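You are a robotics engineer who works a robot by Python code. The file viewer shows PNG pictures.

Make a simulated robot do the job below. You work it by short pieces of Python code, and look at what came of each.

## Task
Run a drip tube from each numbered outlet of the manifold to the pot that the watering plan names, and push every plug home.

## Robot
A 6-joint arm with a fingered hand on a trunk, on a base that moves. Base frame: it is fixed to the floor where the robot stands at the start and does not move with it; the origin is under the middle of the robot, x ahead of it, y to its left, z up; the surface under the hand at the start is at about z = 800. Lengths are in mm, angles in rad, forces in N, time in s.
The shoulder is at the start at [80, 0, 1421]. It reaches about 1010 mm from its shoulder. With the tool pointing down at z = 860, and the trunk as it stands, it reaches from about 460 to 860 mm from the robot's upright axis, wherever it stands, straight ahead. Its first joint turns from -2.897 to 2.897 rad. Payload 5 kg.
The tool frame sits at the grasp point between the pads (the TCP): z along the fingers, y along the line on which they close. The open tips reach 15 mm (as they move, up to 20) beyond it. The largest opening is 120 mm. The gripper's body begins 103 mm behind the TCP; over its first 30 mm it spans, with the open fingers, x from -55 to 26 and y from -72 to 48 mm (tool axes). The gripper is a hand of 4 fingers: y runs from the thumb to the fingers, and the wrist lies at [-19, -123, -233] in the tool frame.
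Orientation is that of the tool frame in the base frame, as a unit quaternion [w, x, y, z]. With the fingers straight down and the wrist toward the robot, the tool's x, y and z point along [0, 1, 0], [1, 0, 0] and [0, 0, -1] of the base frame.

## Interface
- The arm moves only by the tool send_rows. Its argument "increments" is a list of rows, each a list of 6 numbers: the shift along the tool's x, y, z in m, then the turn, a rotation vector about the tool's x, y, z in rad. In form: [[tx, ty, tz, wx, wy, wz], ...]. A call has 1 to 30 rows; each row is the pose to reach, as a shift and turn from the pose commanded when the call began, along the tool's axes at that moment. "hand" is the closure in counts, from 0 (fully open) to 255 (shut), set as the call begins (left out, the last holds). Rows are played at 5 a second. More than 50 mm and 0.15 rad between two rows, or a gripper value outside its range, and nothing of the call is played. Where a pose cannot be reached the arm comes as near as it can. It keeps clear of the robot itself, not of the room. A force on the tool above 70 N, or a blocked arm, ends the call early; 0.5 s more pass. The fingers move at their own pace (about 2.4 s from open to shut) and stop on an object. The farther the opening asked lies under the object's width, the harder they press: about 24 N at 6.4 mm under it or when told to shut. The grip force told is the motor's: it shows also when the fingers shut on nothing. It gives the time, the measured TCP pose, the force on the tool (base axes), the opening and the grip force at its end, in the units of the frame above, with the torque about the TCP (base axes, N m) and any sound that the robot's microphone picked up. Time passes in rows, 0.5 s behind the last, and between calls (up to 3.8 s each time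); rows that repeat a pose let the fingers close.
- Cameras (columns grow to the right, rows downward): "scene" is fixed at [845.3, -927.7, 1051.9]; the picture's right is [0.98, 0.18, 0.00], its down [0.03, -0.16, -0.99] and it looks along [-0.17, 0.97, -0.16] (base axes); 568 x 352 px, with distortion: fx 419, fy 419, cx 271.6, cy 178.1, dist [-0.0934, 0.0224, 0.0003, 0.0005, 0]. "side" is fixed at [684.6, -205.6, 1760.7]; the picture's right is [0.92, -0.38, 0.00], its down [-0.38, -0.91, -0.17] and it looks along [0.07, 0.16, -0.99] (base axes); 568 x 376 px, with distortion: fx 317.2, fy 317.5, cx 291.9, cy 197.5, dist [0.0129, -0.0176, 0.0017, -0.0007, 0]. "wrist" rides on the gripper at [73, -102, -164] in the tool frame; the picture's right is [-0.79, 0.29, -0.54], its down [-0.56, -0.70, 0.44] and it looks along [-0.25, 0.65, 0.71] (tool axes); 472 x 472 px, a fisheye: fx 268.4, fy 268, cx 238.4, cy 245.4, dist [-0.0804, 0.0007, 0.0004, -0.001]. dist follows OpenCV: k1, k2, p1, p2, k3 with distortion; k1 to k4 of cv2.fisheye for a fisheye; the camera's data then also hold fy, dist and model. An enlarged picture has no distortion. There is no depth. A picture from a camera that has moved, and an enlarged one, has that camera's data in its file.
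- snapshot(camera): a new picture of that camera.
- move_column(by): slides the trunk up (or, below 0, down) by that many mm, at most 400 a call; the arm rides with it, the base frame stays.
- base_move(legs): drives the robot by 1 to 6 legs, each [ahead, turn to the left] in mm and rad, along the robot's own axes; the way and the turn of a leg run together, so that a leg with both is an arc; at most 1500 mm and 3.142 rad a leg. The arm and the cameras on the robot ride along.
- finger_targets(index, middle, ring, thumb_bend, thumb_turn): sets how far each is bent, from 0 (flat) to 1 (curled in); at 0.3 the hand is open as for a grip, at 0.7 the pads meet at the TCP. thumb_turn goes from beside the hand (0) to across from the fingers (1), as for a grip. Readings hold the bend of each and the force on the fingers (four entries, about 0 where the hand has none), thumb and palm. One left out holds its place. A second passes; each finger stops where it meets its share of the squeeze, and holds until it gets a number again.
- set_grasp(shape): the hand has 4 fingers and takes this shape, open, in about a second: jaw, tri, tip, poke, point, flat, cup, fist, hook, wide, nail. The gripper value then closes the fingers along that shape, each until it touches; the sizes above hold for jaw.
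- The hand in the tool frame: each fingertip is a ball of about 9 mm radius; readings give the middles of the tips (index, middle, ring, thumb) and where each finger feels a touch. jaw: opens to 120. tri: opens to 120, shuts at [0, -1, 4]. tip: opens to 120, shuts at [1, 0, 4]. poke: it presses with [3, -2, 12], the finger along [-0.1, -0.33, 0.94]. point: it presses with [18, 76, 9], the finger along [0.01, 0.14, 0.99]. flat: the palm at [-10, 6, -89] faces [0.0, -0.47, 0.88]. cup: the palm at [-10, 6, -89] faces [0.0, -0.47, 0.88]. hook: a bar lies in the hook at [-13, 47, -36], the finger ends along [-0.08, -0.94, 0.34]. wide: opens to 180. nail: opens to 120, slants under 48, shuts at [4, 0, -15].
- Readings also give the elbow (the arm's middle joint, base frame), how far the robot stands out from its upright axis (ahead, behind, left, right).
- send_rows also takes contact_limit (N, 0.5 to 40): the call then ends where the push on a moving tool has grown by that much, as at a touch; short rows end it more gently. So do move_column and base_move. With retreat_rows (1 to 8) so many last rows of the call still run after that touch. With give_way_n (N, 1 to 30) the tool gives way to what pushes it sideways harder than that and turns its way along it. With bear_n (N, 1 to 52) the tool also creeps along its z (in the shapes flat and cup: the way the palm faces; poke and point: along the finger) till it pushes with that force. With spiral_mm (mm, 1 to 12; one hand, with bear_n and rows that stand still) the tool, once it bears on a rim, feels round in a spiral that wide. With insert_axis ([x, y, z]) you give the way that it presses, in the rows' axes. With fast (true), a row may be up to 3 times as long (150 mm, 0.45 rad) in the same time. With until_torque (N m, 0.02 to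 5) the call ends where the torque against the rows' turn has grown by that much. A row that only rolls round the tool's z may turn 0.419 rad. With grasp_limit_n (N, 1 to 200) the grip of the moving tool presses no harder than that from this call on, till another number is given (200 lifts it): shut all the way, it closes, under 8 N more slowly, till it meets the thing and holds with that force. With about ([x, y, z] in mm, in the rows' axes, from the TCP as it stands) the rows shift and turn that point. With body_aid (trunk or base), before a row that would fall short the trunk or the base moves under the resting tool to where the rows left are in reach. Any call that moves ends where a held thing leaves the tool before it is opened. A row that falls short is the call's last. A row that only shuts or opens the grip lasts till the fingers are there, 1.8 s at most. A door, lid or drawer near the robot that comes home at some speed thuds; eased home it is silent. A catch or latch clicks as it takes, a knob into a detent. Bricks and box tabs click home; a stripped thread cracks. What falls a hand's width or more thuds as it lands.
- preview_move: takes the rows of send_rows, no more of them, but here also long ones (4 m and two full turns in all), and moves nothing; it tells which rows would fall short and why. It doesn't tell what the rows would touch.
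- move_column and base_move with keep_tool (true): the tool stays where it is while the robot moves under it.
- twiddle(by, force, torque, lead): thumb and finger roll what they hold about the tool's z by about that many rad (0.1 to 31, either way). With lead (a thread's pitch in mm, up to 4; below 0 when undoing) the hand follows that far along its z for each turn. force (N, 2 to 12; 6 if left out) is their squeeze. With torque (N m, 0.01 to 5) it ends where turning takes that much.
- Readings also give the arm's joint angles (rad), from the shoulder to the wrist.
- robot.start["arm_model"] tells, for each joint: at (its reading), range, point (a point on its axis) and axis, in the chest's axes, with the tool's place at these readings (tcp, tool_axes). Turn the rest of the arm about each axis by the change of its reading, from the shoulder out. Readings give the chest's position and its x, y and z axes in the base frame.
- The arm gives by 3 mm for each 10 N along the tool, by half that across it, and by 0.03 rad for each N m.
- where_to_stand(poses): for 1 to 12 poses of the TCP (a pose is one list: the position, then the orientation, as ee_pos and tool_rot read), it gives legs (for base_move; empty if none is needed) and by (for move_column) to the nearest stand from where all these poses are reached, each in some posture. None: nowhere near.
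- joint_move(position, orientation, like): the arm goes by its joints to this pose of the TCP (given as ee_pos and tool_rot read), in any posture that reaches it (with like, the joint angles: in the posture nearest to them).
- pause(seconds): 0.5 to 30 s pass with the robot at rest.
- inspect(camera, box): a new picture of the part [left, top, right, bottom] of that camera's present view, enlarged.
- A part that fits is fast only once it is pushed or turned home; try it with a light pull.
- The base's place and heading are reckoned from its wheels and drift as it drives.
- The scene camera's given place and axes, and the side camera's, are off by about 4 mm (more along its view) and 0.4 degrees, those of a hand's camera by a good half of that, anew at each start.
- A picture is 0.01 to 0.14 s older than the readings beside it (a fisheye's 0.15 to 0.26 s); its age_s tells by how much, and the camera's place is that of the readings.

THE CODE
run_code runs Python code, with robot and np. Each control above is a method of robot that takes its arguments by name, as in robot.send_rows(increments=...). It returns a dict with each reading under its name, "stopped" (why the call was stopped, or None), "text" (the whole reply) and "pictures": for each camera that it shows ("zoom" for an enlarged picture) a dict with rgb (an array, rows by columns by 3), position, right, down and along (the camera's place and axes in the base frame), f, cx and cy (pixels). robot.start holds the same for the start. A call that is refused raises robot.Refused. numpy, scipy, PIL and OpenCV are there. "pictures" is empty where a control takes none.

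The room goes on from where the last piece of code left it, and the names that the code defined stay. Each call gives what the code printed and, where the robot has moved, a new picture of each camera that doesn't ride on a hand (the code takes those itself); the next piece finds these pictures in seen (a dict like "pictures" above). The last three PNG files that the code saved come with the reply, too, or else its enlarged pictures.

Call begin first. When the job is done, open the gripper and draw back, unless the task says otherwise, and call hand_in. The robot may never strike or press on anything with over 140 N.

Request:
begin()

```text
The code runs in /workdir/runs/start0.
time: 0.0
ee_pos: [633.8, 331.2, 980.4]
tool_rot: [0.0, 0.707, 0.707, 0.0]
force: [-0.6, -0.6, 0.0]
ft_torque: [-0.01, 0.02, 0.0]
opening: 119.5
grip_force: 0.0
shape: jaw
bend: [0.3, 0.3, 0.3, 0.3, 0.97]
finger forces: [0.0, 0.0, 0.0, 0.1, 0.0, 0.0]
fingertips: [[8.0, 68.1, 4.6], [-13.6, 69.7, 4.5], [-36.4, 69.5, 0.7], [-0.3, -68.8, 2.1]]
joint angles: [-0.627, 0.469, 0.0, 1.632, -0.36, -1.555, 0.529]
elbow: [257.7, 130.1, 1073.7]
trunk travel left (down, up): [-700.0, 140.0]
robot x, y, heading: [-2.7, 0.9, 0.002]
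stands out: [726.0, 296.0, 422.0, 338.0]
chest position: [-1.3, 0.4, 1421.6]
chest axes: [[1.0, 0.0, -0.0001], [0.0, 1.0, -0.0001], [0.0001, 0.0001, 1.0]]
at 0 s; pictures: scene, side
```

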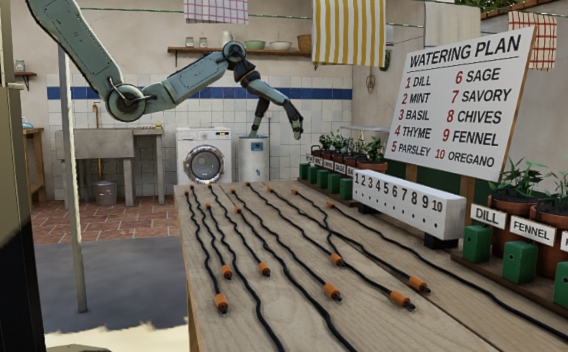

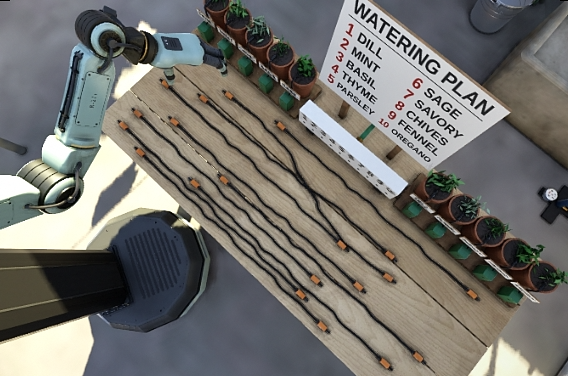

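```python
import json
print(robot.start.keys())
print(json.dumps(robot.start['arm_model'], default=lambda o: np.array(o).tolist()))
for k,v in robot.start['pictures'].items():
    print(k,{a:(b if a!='rgb' else b.shape) for a,b in v.items()})
from PIL import Image
def save(p,name,scale=1):
    im=Image.fromarray(p['rgb'] if isinstance(p,dict) else p)
    if scale!=1: im=im.resize((int(im.width*scale),int(im.height*scale)),Image.LANCZOS)
    im.save(name)
r=robot.inspect(camera='scene',box=[340,150,500,260]); print(r['text']); save(r['pictures']['zoom'],'a.png')
print({a:(b if a!='rgb' else b.shape) for a,b in r['pictures']['zoom'].items()})
r=robot.inspect(camera='scene',box=[440,160,568,320]); save(r['pictures']['zoom'],'b.png')
r=robot.snapshot(camera='wrist'); save(r['pictures']['wrist'],'c.png',2)
print({a:(b if a!='rgb' else b.shape) for a,b in r['pictures']['wrist'].items()})
```

```text
dict_keys(['stopped', 'text', 'time', 'ee_pos', 'tool_rot', 'force', 'ft_torque', 'opening', 'grip_force', 'shape', 'bend', 'finger forces', 'fingertips', 'joint angles', 'elbow', 'trunk travel left (down, up)', 'robot x, y, heading', 'stands out', 'chest position', 'chest axes', 'pictures', 'arm_model'])
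{"at": [-0.6257, 0.46932, 0.0, 1.63258, -0.35989, -1.55456, 0.52953], "range": [[-2.86234, 2.86234], [-1.15192, 2.16421], [0.0, 0.0], [0.03491, 2.56563], [-2.86234, 2.86234], [-2.00713, 2.00713], [-3.00197, 3.00197]], "point": [[79.9, -0.2, 105.1], [79.9, -0.2, 0.1], [124.7, 32.2, -108.8], [257.2, 128.0, -345.5], [349.1, 194.4, -323.7], [510.6, 311.1, -206.7], [552.7, 311.1, -262.6]], "axis": [[0.0001, 0.0001, -1.0], [0.5857, -0.8105, 0.0], [0.0, 0.0, 0.0], [0.5857, -0.8105, 0.0], [0.6988, 0.505, 0.5066], [0.4035, -0.8631, 0.3036], [0.6018, 0.0004, -0.7986]], "slides": [false, false, false, false, false, false, false], "tcp": [633.5, 330.6, -439.7], "tool_axes": [[-0.0002, 1.0, 0.0003], [1.0, 0.0002, 0.0], [0.0, 0.0003, -1.0]]}
scene {'position': array([ 845.3, -927.7, 1051.9]), 'right': array([0.9845, 0.1752, 0.    ]), 'down': array([ 0.0289, -0.1621, -0.9863]), 'along': array([-0.1728,  0.9711, -0.1647]), 'f': 419.0, 'cx': 271.6, 'cy': 178.1, 'fy': 419.0, 'dist': array([-0.0934,  0.0224,  0.0003,  0.0005,  0.    ]), 'model': 'radial', 'age_s': 0.049, 'rgb': (352, 568, 3)}
wrist {'position': array([ 532.5,  404.1, 1145.7]), 'right': array([ 0.2898, -0.788 ,  0.5432]), 'down': array([-0.7001, -0.5615, -0.4412]), 'along': array([ 0.6527, -0.2524, -0.7144]), 'f': 268.4, 'cx': 238.4, 'cy': 245.4, 'fy': 268.0, 'dist': array([-0.0804,  0.0007,  0.0004, -0.001 ]), 'model': 'fisheye', 'age_s': 0.247, 'rgb': (472, 472, 3)}
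side {'position': array([ 684.6, -205.6, 1760.7]), 'right': array([ 0.9236, -0.3833,  0.    ]), 'down': array([-0.3777, -0.91  , -0.1712]), 'along': array([ 0.0656,  0.1581, -0.9852]), 'f': 317.2, 'cx': 291.9, 'cy': 197.5, 'fy': 317.5, 'dist': array([ 0.0129, -0.0176,  0.0017, -0.0007,  0.    ]), 'model': 'radial', 'age_s': 0.045, 'rgb': (376, 568, 3)}
3.10 times; it has an f, cx and cy of its own
{'position': array([ 845.3, -927.7, 1051.9]), 'right': array([0.9845, 0.1752, 0.    ]), 'down': array([ 0.0289, -0.1621, -0.9863]), 'along': array([-0.1728,  0.9711, -0.1647]), 'f': 1299.1, 'cx': -187.2, 'cy': 89.5, 'age_s': 0.049, 'rgb': (351, 568, 3)}
{'position': array([ 532.5,  404.1, 1145.7]), 'right': array([ 0.2898, -0.788 ,  0.5432]), 'down': array([-0.7001, -0.5615, -0.4412]), 'along': array([ 0.6527, -0.2524, -0.7144]), 'f': 268.4, 'cx': 238.4, 'cy': 245.4, 'fy': 268.0, 'dist': array([-0.0804,  0.0007,  0.0004, -0.001 ]), 'model': 'fisheye', 'age_s': 0.247, 'rgb': (472, 472, 3)}
at 0 s; pictures: a.png, b.png, c.png
```

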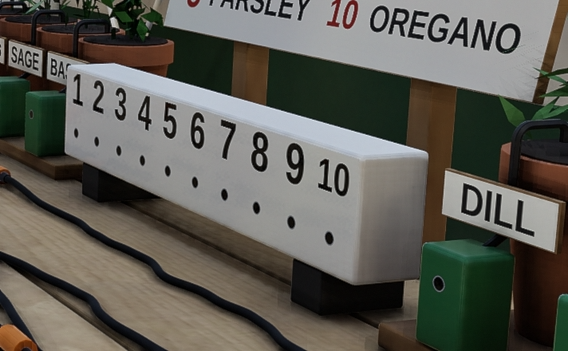

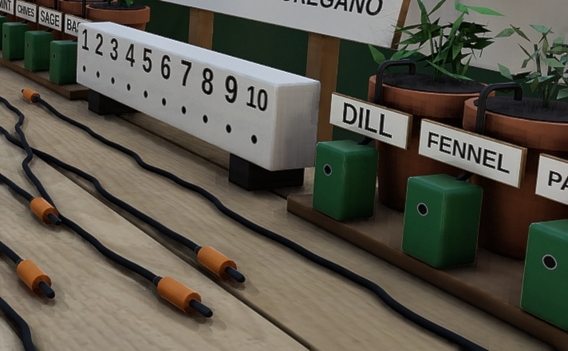

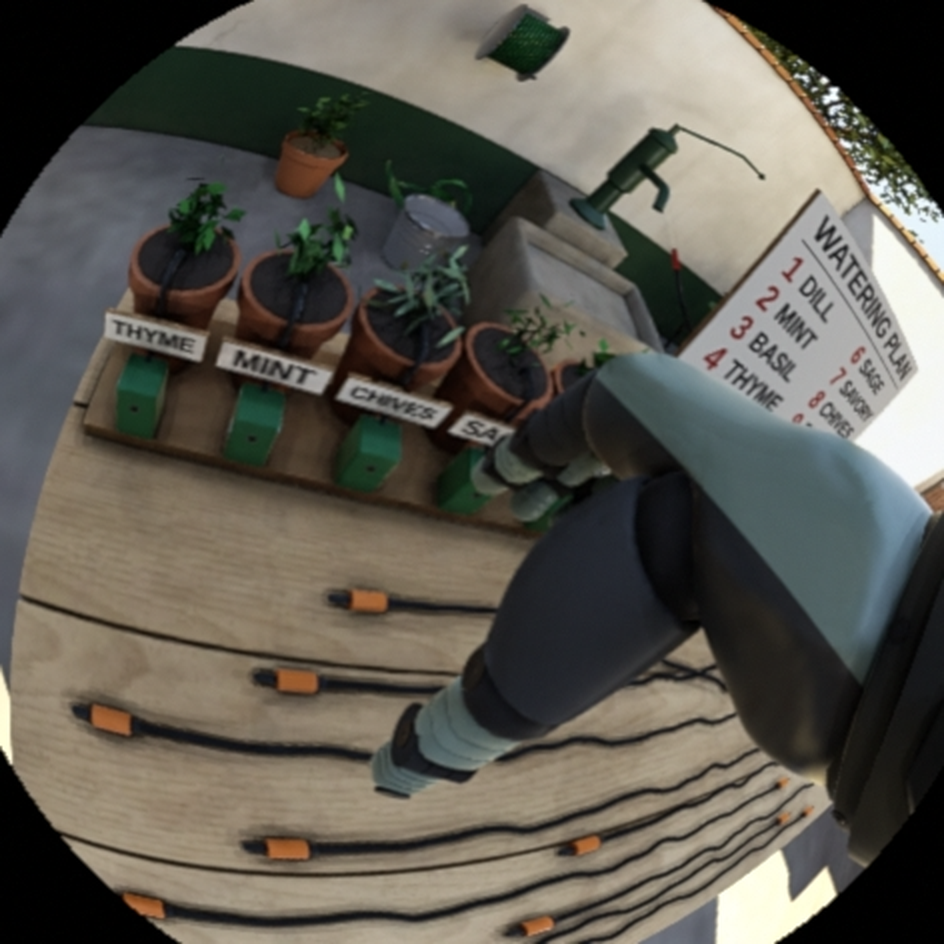

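```python
import cv2
from scipy.spatial.transform import Rotation as Rot
def ray(p,u,v):
    K=np.array([[p['f'],0,p['cx']],[0,p.get('fy',p['f']),p['cy']],[0,0,1.]])
    pt=np.array([[[u,v]]],float)
    if 'dist' in p and p.get('model')=='fisheye':
        x,y=(u-p['cx'])/p['f'],(v-p['cy'])/p['fy']
        td=np.hypot(x,y); k=p['dist']; t=td
        for _ in range(30):
            f=t*(1+k[0]*t**2+k[1]*t**4+k[2]*t**6+k[3]*t**8)-td
            df=1+3*k[0]*t**2+5*k[1]*t**4+7*k[2]*t**6+9*k[3]*t**8
            t-=f/df
        s=np.sin(t)/max(td,1e-9)
        d=p['right']*x*s+p['down']*y*s+p['along']*np.cos(t)
    else:
        if 'dist' in p: x,y=cv2.undistortPoints(pt,K,np.array(p['dist']))[0,0]
        else: x,y=(u-p['cx'])/p['f'],(v-p['cy'])/p.get('fy',p['f'])
        d=p['right']*x+p['down']*y+p['along']
    return np.array(p['position'],float),d/np.linalg.norm(d)
def onz(p,u,v,z):
    o,d=ray(p,u,v); return o+d*(z-o[2])/d[2]
def proj(p,P):
    P=np.atleast_2d(np.array(P,float))-p['position']
    c=np.stack([P@p['right'],P@p['down'],P@p['along']],1)
    if 'dist' in p and p.get('model')=='fisheye':
        r=np.hypot(c[:,0],c[:,1]); t=np.arctan2(r,c[:,2]);k=p['dist']
        td=t*(1+k[0]*t**2+k[1]*t**4+k[2]*t**6+k[3]*t**8)
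        x=c[:,0]/np.maximum(r,1e-9)*td;y=c[:,1]/np.maximum(r,1e-9)*td
    else:
        x=c[:,0]/c[:,2];y=c[:,1]/c[:,2]
        if 'dist' in p:
            k1,k2,p1,p2,k3=p['dist'];r2=x*x+y*y;g=1+k1*r2+k2*r2**2+k3*r2**3
            x,y=x*g+2*p1*x*y+p2*(r2+2*x*x),y*g+p1*(r2+2*y*y)+2*p2*x*y
    return np.stack([p['f']*x+p['cx'],p.get('fy',p['f'])*y+p['cy']],1)
def tri(rays):
    A=np.zeros((3,3));b=np.zeros(3)
    for o,d in rays:
        M=np.eye(3)-np.outer(d,d);A+=M;b+=M@o
    P=np.linalg.solve(A,b)
    return P,[float(np.linalg.norm(np.cross(P-o,d))) for o,d in rays]
np.set_printoptions(precision=1,suppress=True,linewidth=160)
S0=robot.start['pictures']['side'];C0=robot.start['pictures']['scene'];W0=robot.start['pictures']['wrist']
for nm,uv in dict(m1=(299,110),m2=(391,198),m3=(407,184),m4=(309,100)).items():
    print(nm,onz(S0,*uv,900))
for uv in [(103,112),(160,62),(520,305),(470,375),(333,375)]:
    print(uv,onz(S0,*uv,800))
r=robot.inspect(camera='side',box=[100,20,320,220]); save(r['pictures']['zoom'],'a.png',1.5);Za=r['pictures']['zoom']
r=robot.inspect(camera='side',box=[270,200,500,376]); save(r['pictures']['zoom'],'b.png',1.5);Zb=r['pictures']['zoom']
r=robot.inspect(camera='side',box=[390,160,568,320]); save(r['pictures']['zoom'],'c.png',1.5);Zc=r['pictures']['zoom']
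```

```text
m1 [859.4 161.8 900. ]
m2 [ 993.3 -173.2  900. ]
m3 [1051.4 -154.6  900. ]
m4 [898.3 179.3 900. ]
(103, 112) [294.6 439.8 800. ]
(160, 62) [519.8 537.4 800. ]
(520, 305) [1239.2 -596.3  800. ]
(470, 375) [1016.3 -706.5  800. ]
(333, 375) [ 662.3 -559.2  800. ]
at 0 s; pictures: a.png, b.png, c.png
```

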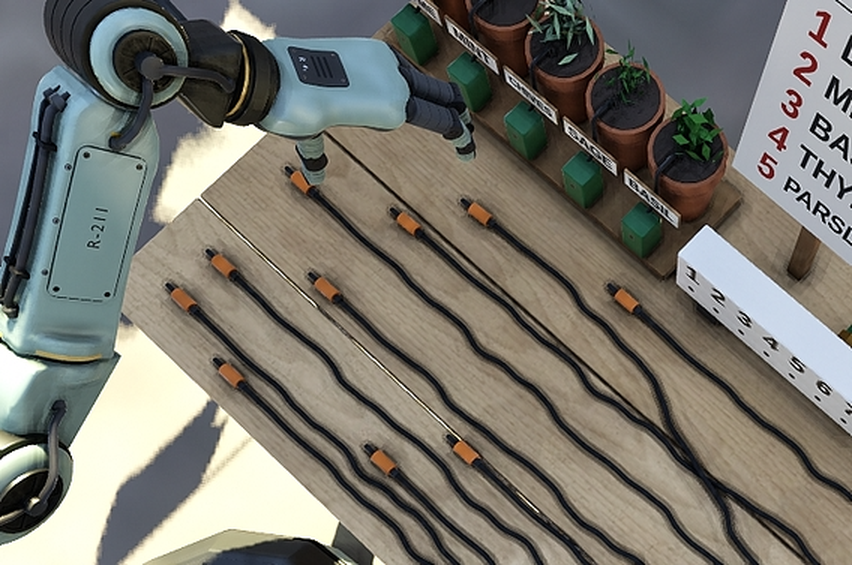

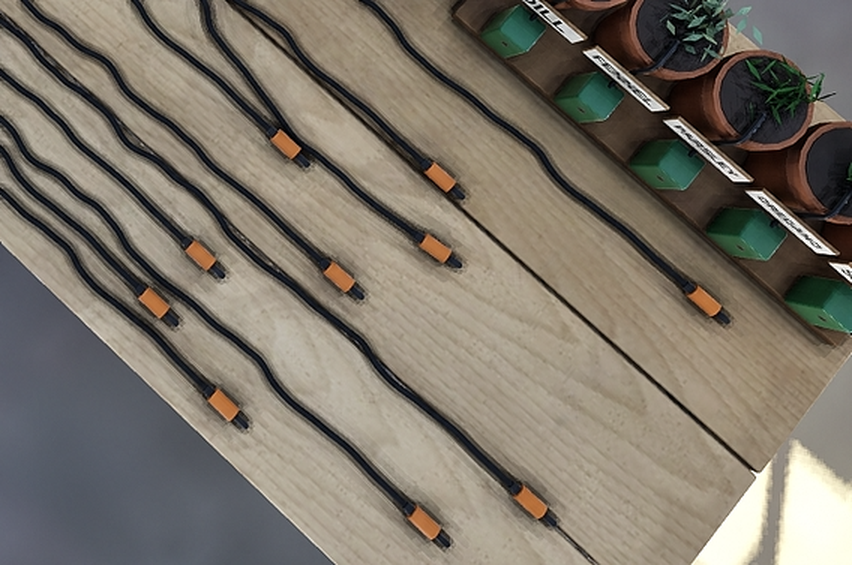

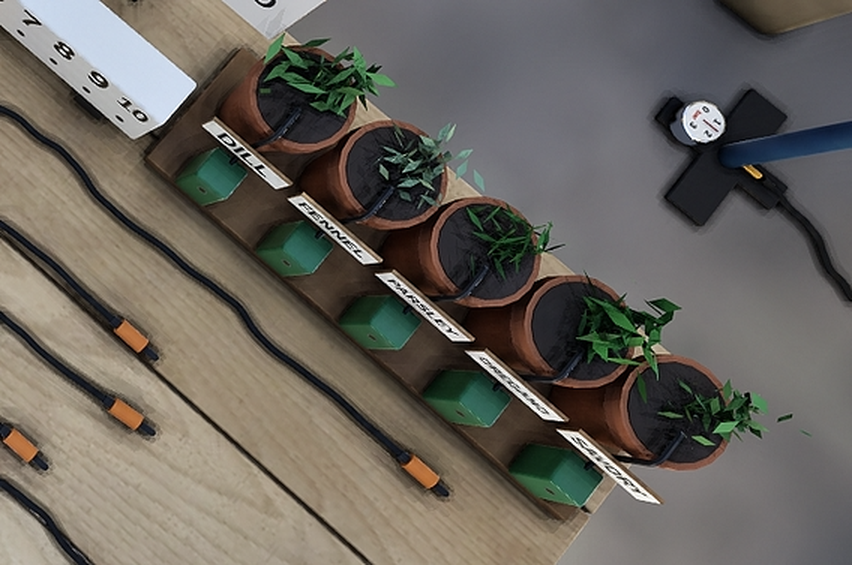

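```python
TH=np.radians(21.8)
def RT(th): return np.array([[np.cos(th),-np.sin(th),0],[np.sin(th),np.cos(th),0],[0,0,1]])
RTB=RT(TH)
def t2b(P): return np.array(P,float)@RTB.T
def b2t(P): return np.array(P,float)@RTB
def rect(ps,z,xr=(380,1100),yr=(-1150,450),s=1.0,grid=100):
    # image: columns = -Y', rows = -X'
    W=int((yr[1]-yr[0])*s);H=int((xr[1]-xr[0])*s)
    cc,rr=np.meshgrid(np.arange(W),np.arange(H))
    P=np.stack([xr[1]-rr/s,yr[1]-cc/s,np.full(cc.shape,z)],-1).reshape(-1,3)
    out=np.zeros((H,W,3),np.uint8)
    for p in ps:
        uv=proj(p,t2b(P)).reshape(H,W,2).astype(np.float32)
        im=cv2.remap(p['rgb'],uv[...,0],uv[...,1],cv2.INTER_CUBIC)
        h,w=p['rgb'].shape[:2]
        m=(uv[...,0]>1)&(uv[...,0]<w-2)&(uv[...,1]>1)&(uv[...,1]<h-2)
        out[m]=im[m]
    out=np.ascontiguousarray(out)
    if grid:
        for x in range(int(np.ceil(xr[0]/grid))*grid,xr[1],grid):
            r_=int((xr[1]-x)*s);cv2.line(out,(0,r_),(12,r_),(255,255,0),1);cv2.putText(out,str(x),(14,r_+4),0,0.4,(255,255,0),1)
        for y in range(int(np.ceil(yr[0]/grid))*grid,yr[1],grid):
            c_=int((yr[1]-y)*s);cv2.line(out,(c_,H-12),(c_,H),(255,255,0),1);cv2.putText(out,str(y),(c_-12,H-14),0,0.4,(255,255,0),1)
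    return out
Zd=robot.inspect(camera='side',box=[200,100,420,290])['pictures']['zoom']
Ze=robot.inspect(camera='side',box=[130,150,350,340])['pictures']['zoom']
save(rect([S0,Ze,Zc,Zd,Za,Zb],806,s=1.0),'a.png')
```

```text
at 0 s; pictures: a.png
```

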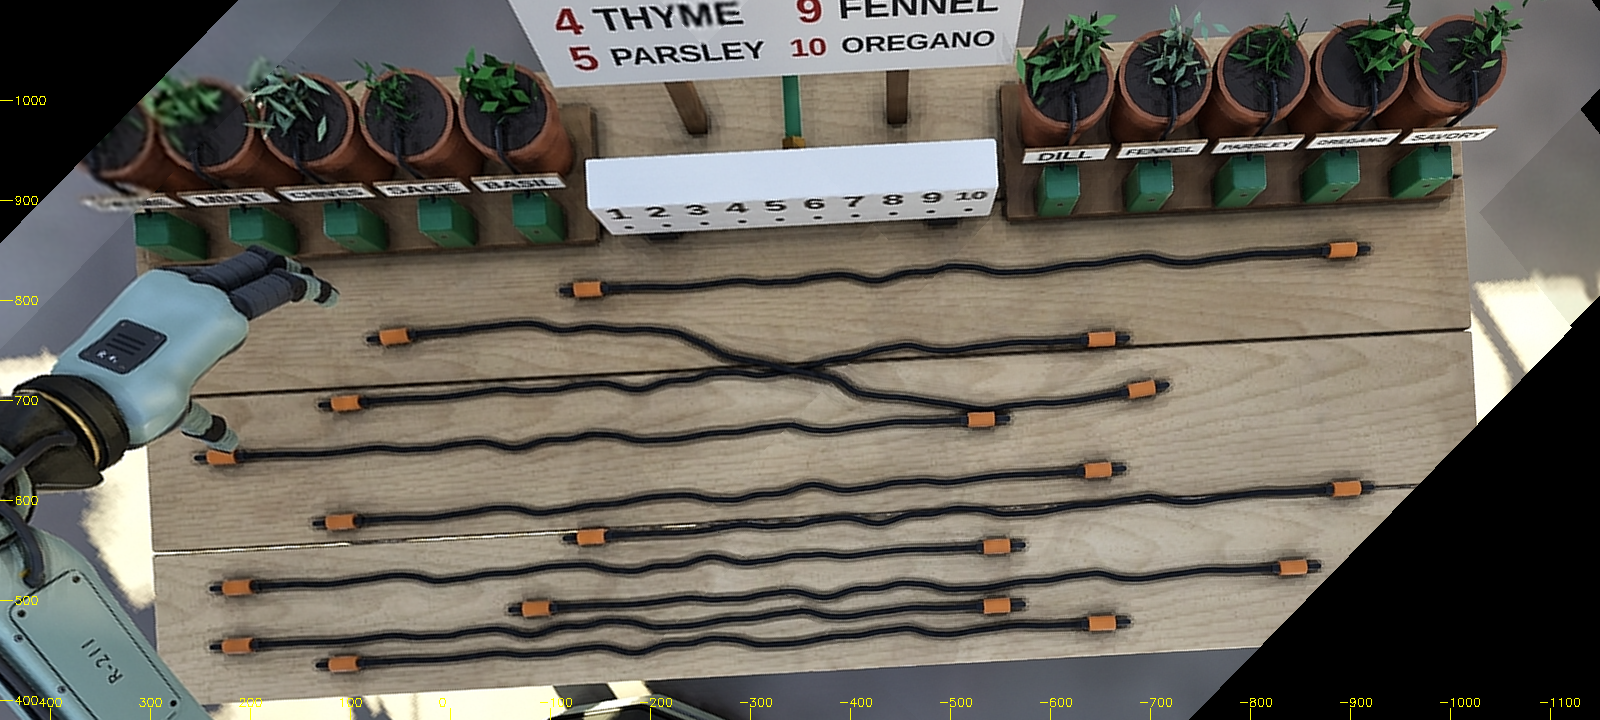

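```python
import time
TH=np.radians(24.8);RTB=RT(TH)
def brief(r,keys=('time','stopped','ee_pos','tool_rot','force','opening','grip_force')):
    print({k:r.get(k) for k in keys})
for sh in ['tri','nail','tip']:
    r=robot.set_grasp(shape=sh); print(sh,r['bend'],r['fingertips'],r['opening'])
print(r['text'])
Z1=robot.inspect(camera='scene',box=[370,265,450,320])['pictures']['zoom'];save(Z1,'a.png',1.5)
Z2=robot.inspect(camera='scene',box=[215,40,335,150])['pictures']['zoom'];save(Z2,'b.png',1.5)
w=robot.snapshot(camera='wrist')['pictures']['wrist'];save(w,'c.png',2)
```

```text
tri [0.31, 0.3, 0.94, 0.3, 0.97] [[11.2, 69.0, 4.0], [-11.3, 69.1, 4.9], [-32.4, -7.9, -62.9], [-0.1, -70.6, 2.5]] 118.6
nail [0.31, 0.9, 0.95, 0.3, 0.97] [[-0.3, 65.1, 3.6], [-11.2, -4.2, -50.0], [-33.3, -7.8, -65.1], [-0.1, -70.6, 2.5]] 115.8
tip [0.31, 0.93, 0.95, 0.3, 0.97] [[0.4, 65.7, 4.5], [-11.3, -4.8, -55.9], [-33.3, -7.8, -65.1], [-0.1, -70.6, 2.5]] 116.2
time: 2.7
ee_pos: [633.8, 331.3, 980.4]
tool_rot: [0.0, 0.707, 0.707, 0.0]
force: [1.1, -0.1, -0.2]
ft_torque: [-0.01, 0.05, 0.02]
opening: 116.2
grip_force: 0.0
shape: tip
bend: [0.31, 0.93, 0.95, 0.3, 0.97]
finger forces: [0.0, 0.0, 0.0, 0.1, 0.0, 0.0]
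fingertips: [[0.4, 65.7, 4.5], [-11.3, -4.8, -55.9], [-33.3, -7.8, -65.1], [-0.1, -70.6, 2.5]]
joint angles: [-0.627, 0.469, 0.0, 1.632, -0.36, -1.555, 0.529]
elbow: [257.7, 130.1, 1073.7]
trunk travel left (down, up): [-700.0, 140.0]
robot x, y, heading: [-2.7, 0.9, 0.002]
stands out: [711.0, 296.0, 422.0, 338.0]
chest position: [-1.3, 0.4, 1421.6]
chest axes: [[1.0, 0.0, -0.0001], [0.0, 1.0, -0.0001], [0.0001, 0.0001, 1.0]]
at 3 s; pictures: scene, side, a.png, b.png, c.png
```

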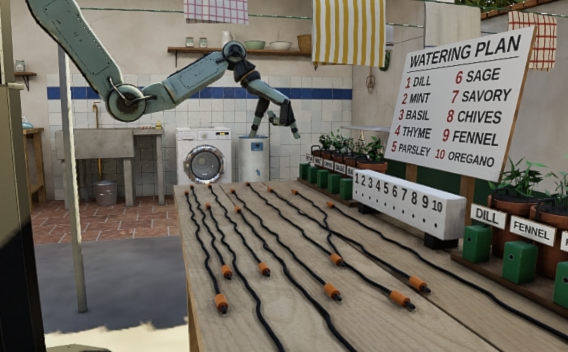

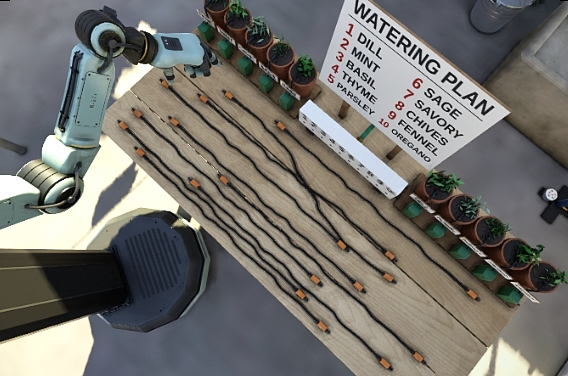

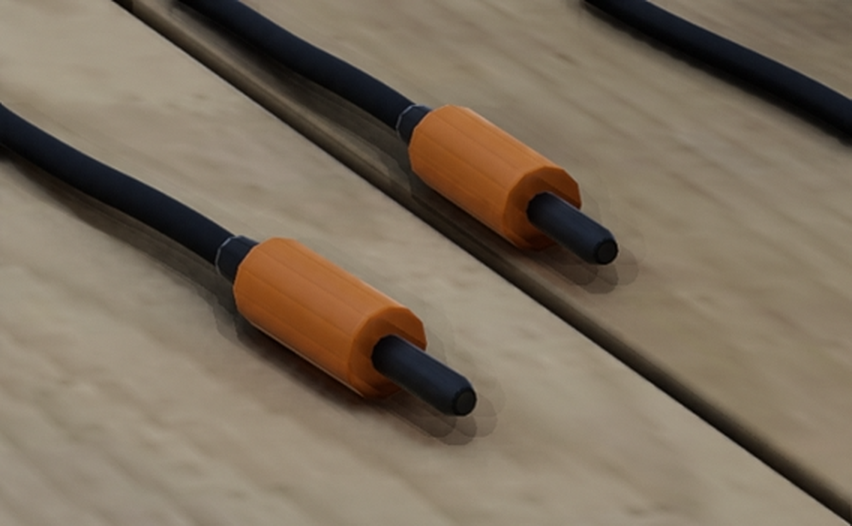

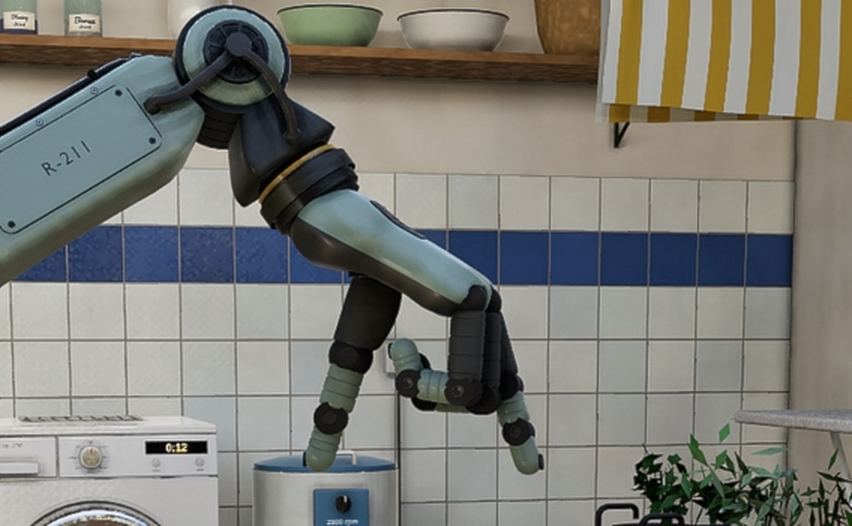

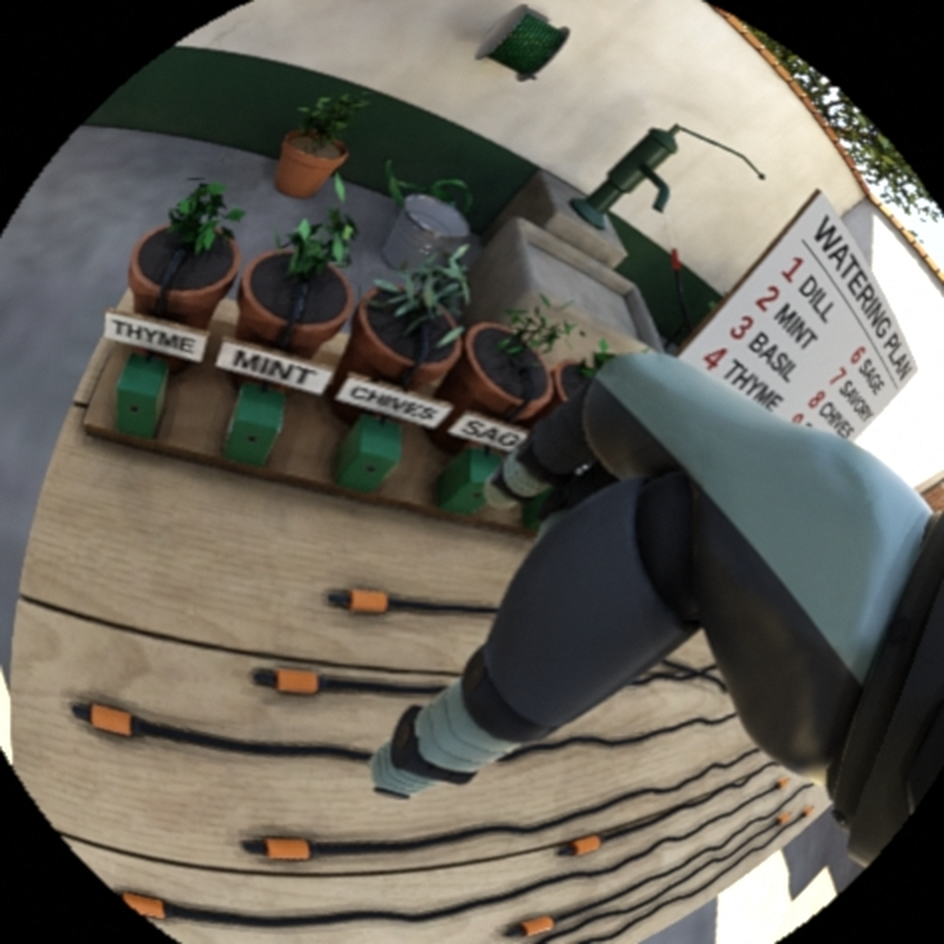

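```python
Z6=[0.]*6
t0=time.time()
for sh in ['tip','tri']:
    robot.set_grasp(shape=sh)
    for h in [120,160,180,200,220,235,255]:
        r=robot.send_rows(increments=[Z6]*3,hand=h); print(sh,h,r['opening'],r['grip_force'],r['bend'],r['fingertips'],r['time'])
        if h==220:
            w=robot.snapshot(camera='wrist')['pictures']['wrist'];save(w,sh+'_w.png',2)
            Z2=robot.inspect(camera='scene',box=[215,40,335,150])['pictures']['zoom'];save(Z2,sh+'_s.png',1.5)
print(time.time()-t0, r['pictures'].keys())
```

```text
tip 120 62.8 0.0 [0.48, 0.93, 0.95, 0.48, 1.0] [[0.6, 40.3, 5.3], [-11.3, -4.8, -54.9], [-33.3, -7.8, -65.1], [0.5, -42.2, 3.4]] 5.3
tip 160 44.5 0.0 [0.55, 0.93, 0.95, 0.56, 1.0] [[0.7, 31.1, 4.7], [-11.0, -4.4, -55.6], [-33.3, -7.8, -65.1], [0.6, -31.7, 4.0]] 7.0
tip 180 35.3 0.0 [0.57, 0.93, 0.95, 0.58, 1.0] [[-0.2, 27.1, 4.5], [-11.0, -4.9, -55.9], [-33.3, -7.8, -65.1], [0.1, -27.9, 3.1]] 8.3
tip 200 25.3 0.0 [0.61, 0.93, 0.95, 0.62, 1.0] [[0.3, 20.0, 5.9], [-12.3, -5.5, -54.9], [-33.3, -7.8, -65.1], [0.1, -22.9, 3.0]] 9.6
tip 220 15.4 0.1 [0.64, 0.93, 0.95, 0.65, 1.0] [[2.8, 16.8, 5.1], [-11.5, -3.8, -55.3], [-33.1, -7.8, -66.1], [0.5, -16.9, 3.4]] 10.8
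tip 235 6.5 0.1 [0.66, 0.93, 0.95, 0.68, 1.0] [[1.1, 13.6, 5.4], [-11.8, -5.2, -56.0], [-32.7, -9.5, -65.1], [-0.4, -14.4, 3.3]] 12.2
tip 255 0.0 24.2 [0.7, 0.97, 0.99, 0.7, 1.0] [[3.3, 5.2, 5.4], [-12.4, -4.6, -63.6], [-33.0, -7.8, -71.5], [-1.0, -6.3, 2.8]] 13.4
tri 120 62.9 0.0 [0.49, 0.49, 0.95, 0.48, 1.0] [[11.1, 40.0, 4.9], [-11.0, 40.1, 5.4], [-33.0, -7.6, -64.6], [0.4, -41.4, 4.9]] 16.6
tri 160 45.5 0.1 [0.56, 0.55, 0.95, 0.55, 1.0] [[10.5, 31.3, 3.5], [-10.7, 31.1, 4.0], [-33.0, -7.6, -64.6], [0.1, -32.0, 3.5]] 18.1
tri 180 33.6 0.0 [0.58, 0.59, 0.95, 0.58, 1.0] [[10.8, 26.7, 4.6], [-11.8, 25.8, 5.8], [-33.0, -7.6, -64.6], [-0.4, -26.7, 2.6]] 19.4
tri 200 25.3 0.1 [0.62, 0.62, 0.95, 0.62, 1.0] [[10.5, 21.9, 3.3], [-10.5, 20.9, 3.6], [-33.0, -7.4, -66.0], [-0.5, -21.7, 3.1]] 20.6
tri 220 13.7 0.0 [0.65, 0.65, 0.95, 0.66, 1.0] [[10.8, 15.6, 5.0], [-11.1, 15.9, 4.7], [-33.0, -7.4, -66.0], [-0.2, -16.1, 3.3]] 22.1
tri 235 9.3 0.0 [0.67, 0.68, 0.95, 0.67, 1.0] [[11.2, 14.2, 4.2], [-11.2, 12.5, 3.7], [-33.6, -8.2, -64.9], [0.2, -13.0, 2.8]] 23.6
tri 255 0.1 24.3 [0.71, 0.71, 0.99, 0.7, 1.0] [[11.6, 5.8, 3.8], [-9.8, 5.0, 2.7], [-32.5, -8.3, -72.0], [1.2, -3.0, 1.6]] 25.1
16.303584575653076 dict_keys([])
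at 25 s; pictures: scene, side, tip_s.png, tri_w.png, tri_s.png
```

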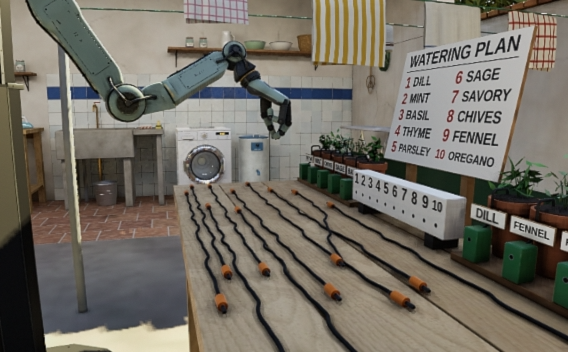

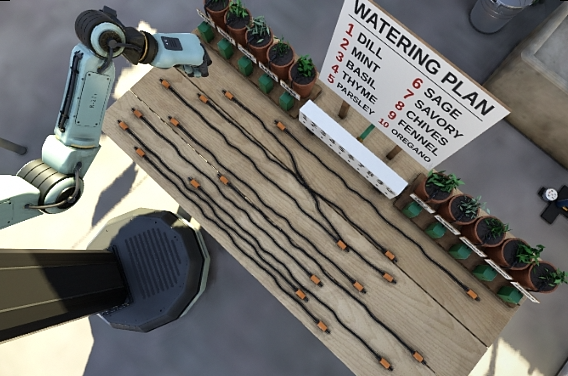

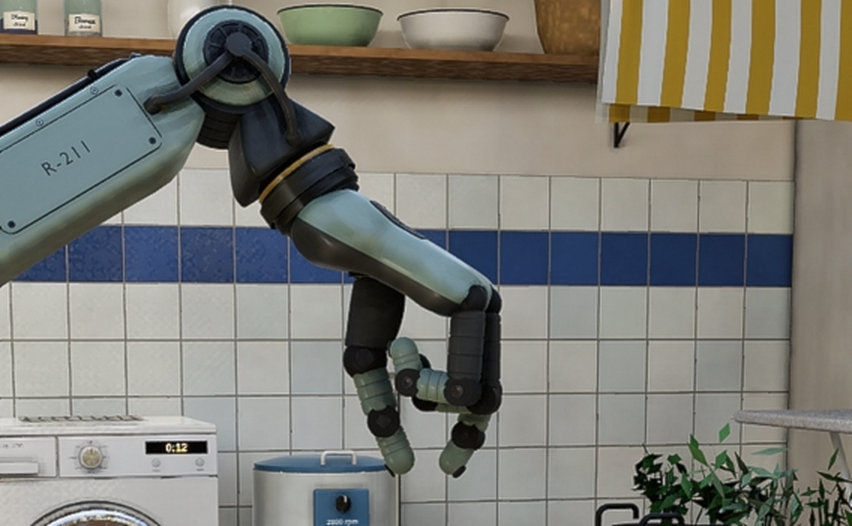

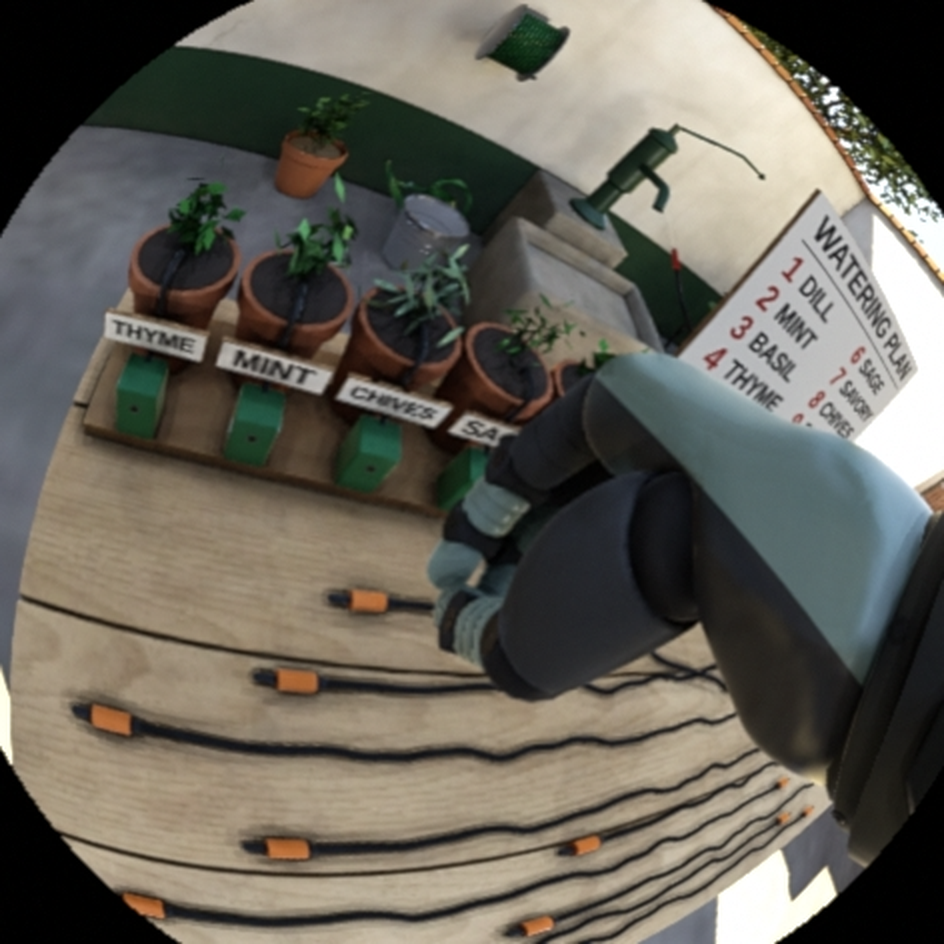

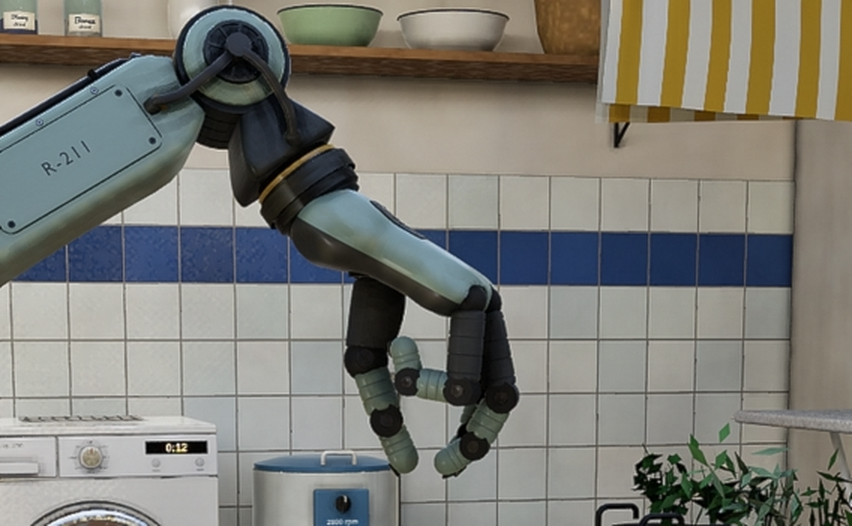

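```python
Sm=robot.inspect(camera='side',box=[290,95,410,205])['pictures']['zoom'];save(Sm,'a.png',2)
Cm=robot.inspect(camera='scene',box=[345,160,475,250])['pictures']['zoom'];save(Cm,'b.png',2)
Cr=robot.inspect(camera='scene',box=[450,195,568,315])['pictures']['zoom'];save(Cr,'c.png',2)
```

```text
at 25 s; pictures: a.png, b.png, c.png
```

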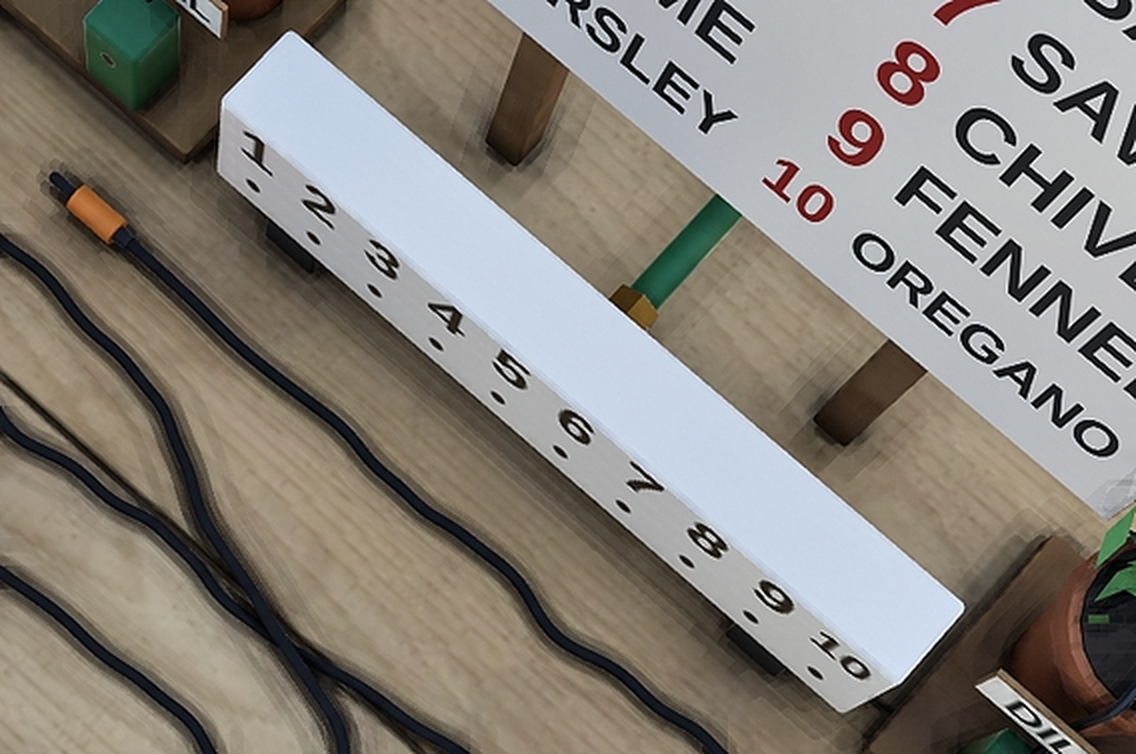

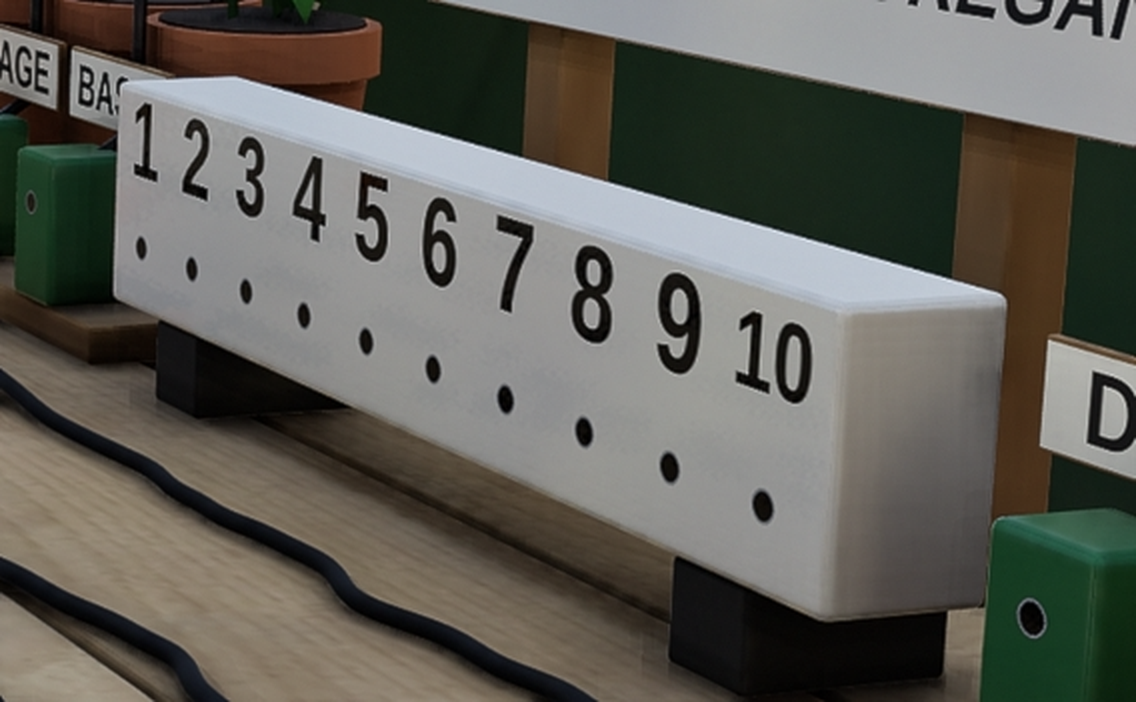

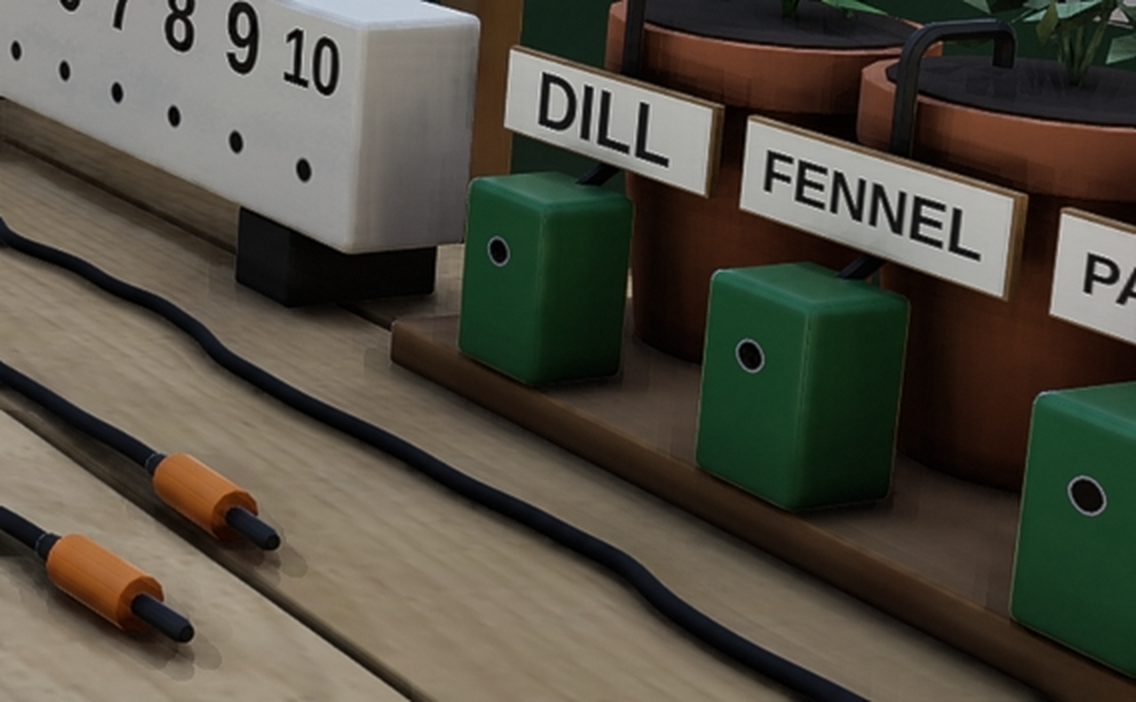

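```python
def u2(uv,s=2): return ((uv[0]+.5)/s-.5,(uv[1]+.5)/s-.5)
hs=[(253,186),(314,238),(375,291),(436,345),(498,398),(560,452),(624,507),(686,562),(750,617),(815,673)]
hc=[(141,248),(192,269),(246,291),(304,315),(366,341),(433,369),(506,399),(584,432),(669,467),(763,506)]
MH=[]
for a,b in zip(hs,hc):
    P,e=tri([ray(Sm,*u2(a)),ray(Cm,*u2(b))]);MH.append(P);print(P,b2t(P),np.round(e,1))
MH=np.array(MH);d=MH[0]-MH[-1];print(np.degrees(np.arctan2(-d[0],d[1])),np.linalg.norm(d)/9)
P,e=tri([ray(Sm,*u2((108,58))),ray(Cm,*u2((31,202)))]);print('basil',b2t(P),e)
for nm,a,b in [('top front l',(223,99),(121,84)),('top front r',(892,686),(842,312)),('top back r',(963,607),(1004,298))]:
    P,e=tri([ray(Sm,*u2(a)),ray(Cm,*u2(b))]);print(nm,b2t(P),e)
# plug tips
for nm,a,b in [('tip1',(463,197),(605,251)),('tip2',(461,265),(463,402))]:
    P,e=tri([ray(Zb,*u2(a,1.5)),ray(Z1,*u2(b,1.5))]);print(nm,b2t(P),e, np.linalg.norm(P-Z1['position'])/Z1['f']/1.5)
for nm,b in [('dill',(498,250)),('fennel',(750,356)),('parsley',(1087,495))]:
    o,d=ray(Cr,*u2(b));o=b2t(o);d=b2t(d)
    print(nm,[o+d*(z-o[2])/d[2] for z in (845,848,851)])
```

```text
[872.6 145.4 839.6] [ 853.1 -234.1  839.6] [2.2 2.2]
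[888.2 112.2 839.8] [ 853.3 -270.7  839.8] [2.2 2.2]
[903.5  78.8 840.1] [ 853.2 -307.4  840.1] [2.3 2.3]
[918.6  45.4 840.3] [ 852.9 -344.1  840.3] [2.5 2.5]
[934.   12.5 840.3] [ 853.1 -380.4  840.3] [2.5 2.5]
[949.2 -20.5 840.4] [ 853.1 -416.8  840.4] [2.7 2.7]
[964.7 -54.  840.6] [ 853.1 -453.7  840.6] [2.6 2.6]
[979.7 -86.8 840.5] [ 852.9 -489.7  840.5] [2.9 2.9]
[ 995.  -119.7  840.7] [ 853.  -526.   840.7] [3. 3.]
[1010.4 -152.9  840.8] [ 853.1 -562.6  840.8] [3.1 3.1]
24.80347192056425 36.502295211371184
basil [ 853.9 -144.   839.2] [1.8834295779393266, 1.8834295779391712]
top front l [ 855.1 -211.8  892.1] [1.8021383979383467, 1.8021383979383963]
top front r [ 853.1 -584.6  892.4] [3.7697291615372253, 3.769729161537348]
top back r [ 897.2 -584.7  893.3] [3.1729755184174424, 3.1729755184173647]
tip1 [ 731.3 -721.4  796.7] [3.2558028925009617, 3.2558028925006908] 0.1696148624964482
tip2 [ 682.4 -758.6  796.7] [2.785707450747132, 2.7857074507469504] 0.1555435036109134
dill [array([ 849.7, -659.9,  845. ]), array([ 842.9, -667.7,  848. ]), array([ 836.1, -675.5,  851. ])]
fennel [array([ 850. , -748.3,  845. ]), array([ 843.2, -754.8,  848. ]), array([ 836.3, -761.3,  851. ])]
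parsley [array([ 851.6, -835.4,  845. ]), array([ 844.8, -840.6,  848. ]), array([ 837.9, -845.8,  851. ])]
at 25 s; pictures: none, as the robot has not moved
```

```python
AM=robot.start['arm_model']
AQ=np.array(AM['at']);AP=np.array(AM['point']);AA=np.array(AM['axis']);RNG=np.array(AM['range'])
ATCP=np.array(AM['tcp']);AR=np.array(AM['tool_axes']).T
JI=[0,1,3,4,5,6]
def rod(a,t):
    K=np.array([[0,-a[2],a[1]],[a[2],0,-a[0]],[-a[1],a[0],0]]);return np.eye(3)+np.sin(t)*K+(1-np.cos(t))*K@K
def fk(q,full=False):
    R=np.eye(3);t=np.zeros(3);pts=[];axs=[]
    for j in JI:
        a=AA[j]/np.linalg.norm(AA[j]);pts.append(R@AP[j]+t);axs.append(R@a)
        Rj=rod(a,q[j]-AQ[j]);t=R@(AP[j]-Rj@AP[j])+t;R=R@Rj
    if full: return R@ATCP+t,R@AR,np.array(pts),np.array(axs)
    return R@ATCP+t,R@AR
def ik(p,R,q0,it=40):
    q=np.array(q0,float)
    for i in range(it):
        p1,R1,pts,axs=fk(q,True)
        e=np.r_[(p-p1)/300,Rot.from_matrix(R@R1.T).as_rotvec()]
        if np.linalg.norm(e)<1e-4: return q,True
        J=np.vstack([np.cross(axs,p1-pts).T/300,axs.T])
        dq=J.T@np.linalg.solve(J@J.T+1e-4*np.eye(6),e)
        m=np.abs(dq).max()
        if m>0.4:dq*=0.4/m
        q[JI]+=dq;q=np.clip(q,RNG[:,0],RNG[:,1])
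    return q,False
def margin(q): return float(np.min(np.minimum(q-RNG[:,0],RNG[:,1]-q)[JI]))
def q2R(q): return Rot.from_quat([q[1],q[2],q[3],q[0]]).as_matrix()
def R2q(R):
    x,y,z,w=Rot.from_matrix(R).as_quat();return [float(w),float(x),float(y),float(z)]
def toolR(yaw,tilt=0,roll=0):
    # yaw (deg): direction of the plug's pin in the table frame (0 = toward sockets, +90 = left); tilt: fingers point forward by that
    R0=np.array([[1,0,0],[0,-1,0],[0,0,-1.]])
    return RTB@RT(np.radians(yaw))@Rot.from_euler('x',roll,degrees=True).as_matrix()@Rot.from_euler('y',-tilt,degrees=True).as_matrix()@R0
print(np.round(RTB.T@toolR(0,30),2).tolist())
print(fk(np.array(r['joint angles']))[0]+r['chest position'],r['ee_pos'])
p,R,pts,axs=fk(np.zeros(7),True);print(pts,np.round(axs,2).tolist(),p,np.round(R,2).tolist())
Zr=robot.inspect(camera='side',box=[0,130,300,376])['pictures']['zoom'];save(Zr,'a.png',1.5)
save(rect([S0],0,xr=(-700,900),yr=(-1500,900),s=0.5,grid=200),'b.png')
```

```text
[[0.87, 0.0, 0.5], [0.0, -1.0, -0.0], [0.5, 0.0, -0.87]]
[631.5 331.5 981.4] [633.8, 331.2, 980.4]
[[  79.9   -0.2  105.1]
 [  79.9   -0.2    0.1]
 [ 118.7   -0.1 -407.1]
 [  80.1   -0.1 -515.9]
 [  80.    -0.1 -747. ]
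 [  80.    -0.1 -816.9]] [[0.0, 0.0, -1.0], [0.0, -1.0, -0.0], [0.0, -1.0, -0.0], [0.0, 0.0, -1.0], [0.0, -1.0, 0.0], [0.0, -0.0, -1.0]] [   38.     19.3 -1007. ] [[-0.0, 0.8, -0.6], [1.0, 0.0, -0.0], [-0.0, -0.6, -0.8]]
at 25 s; pictures: a.png, b.png
```

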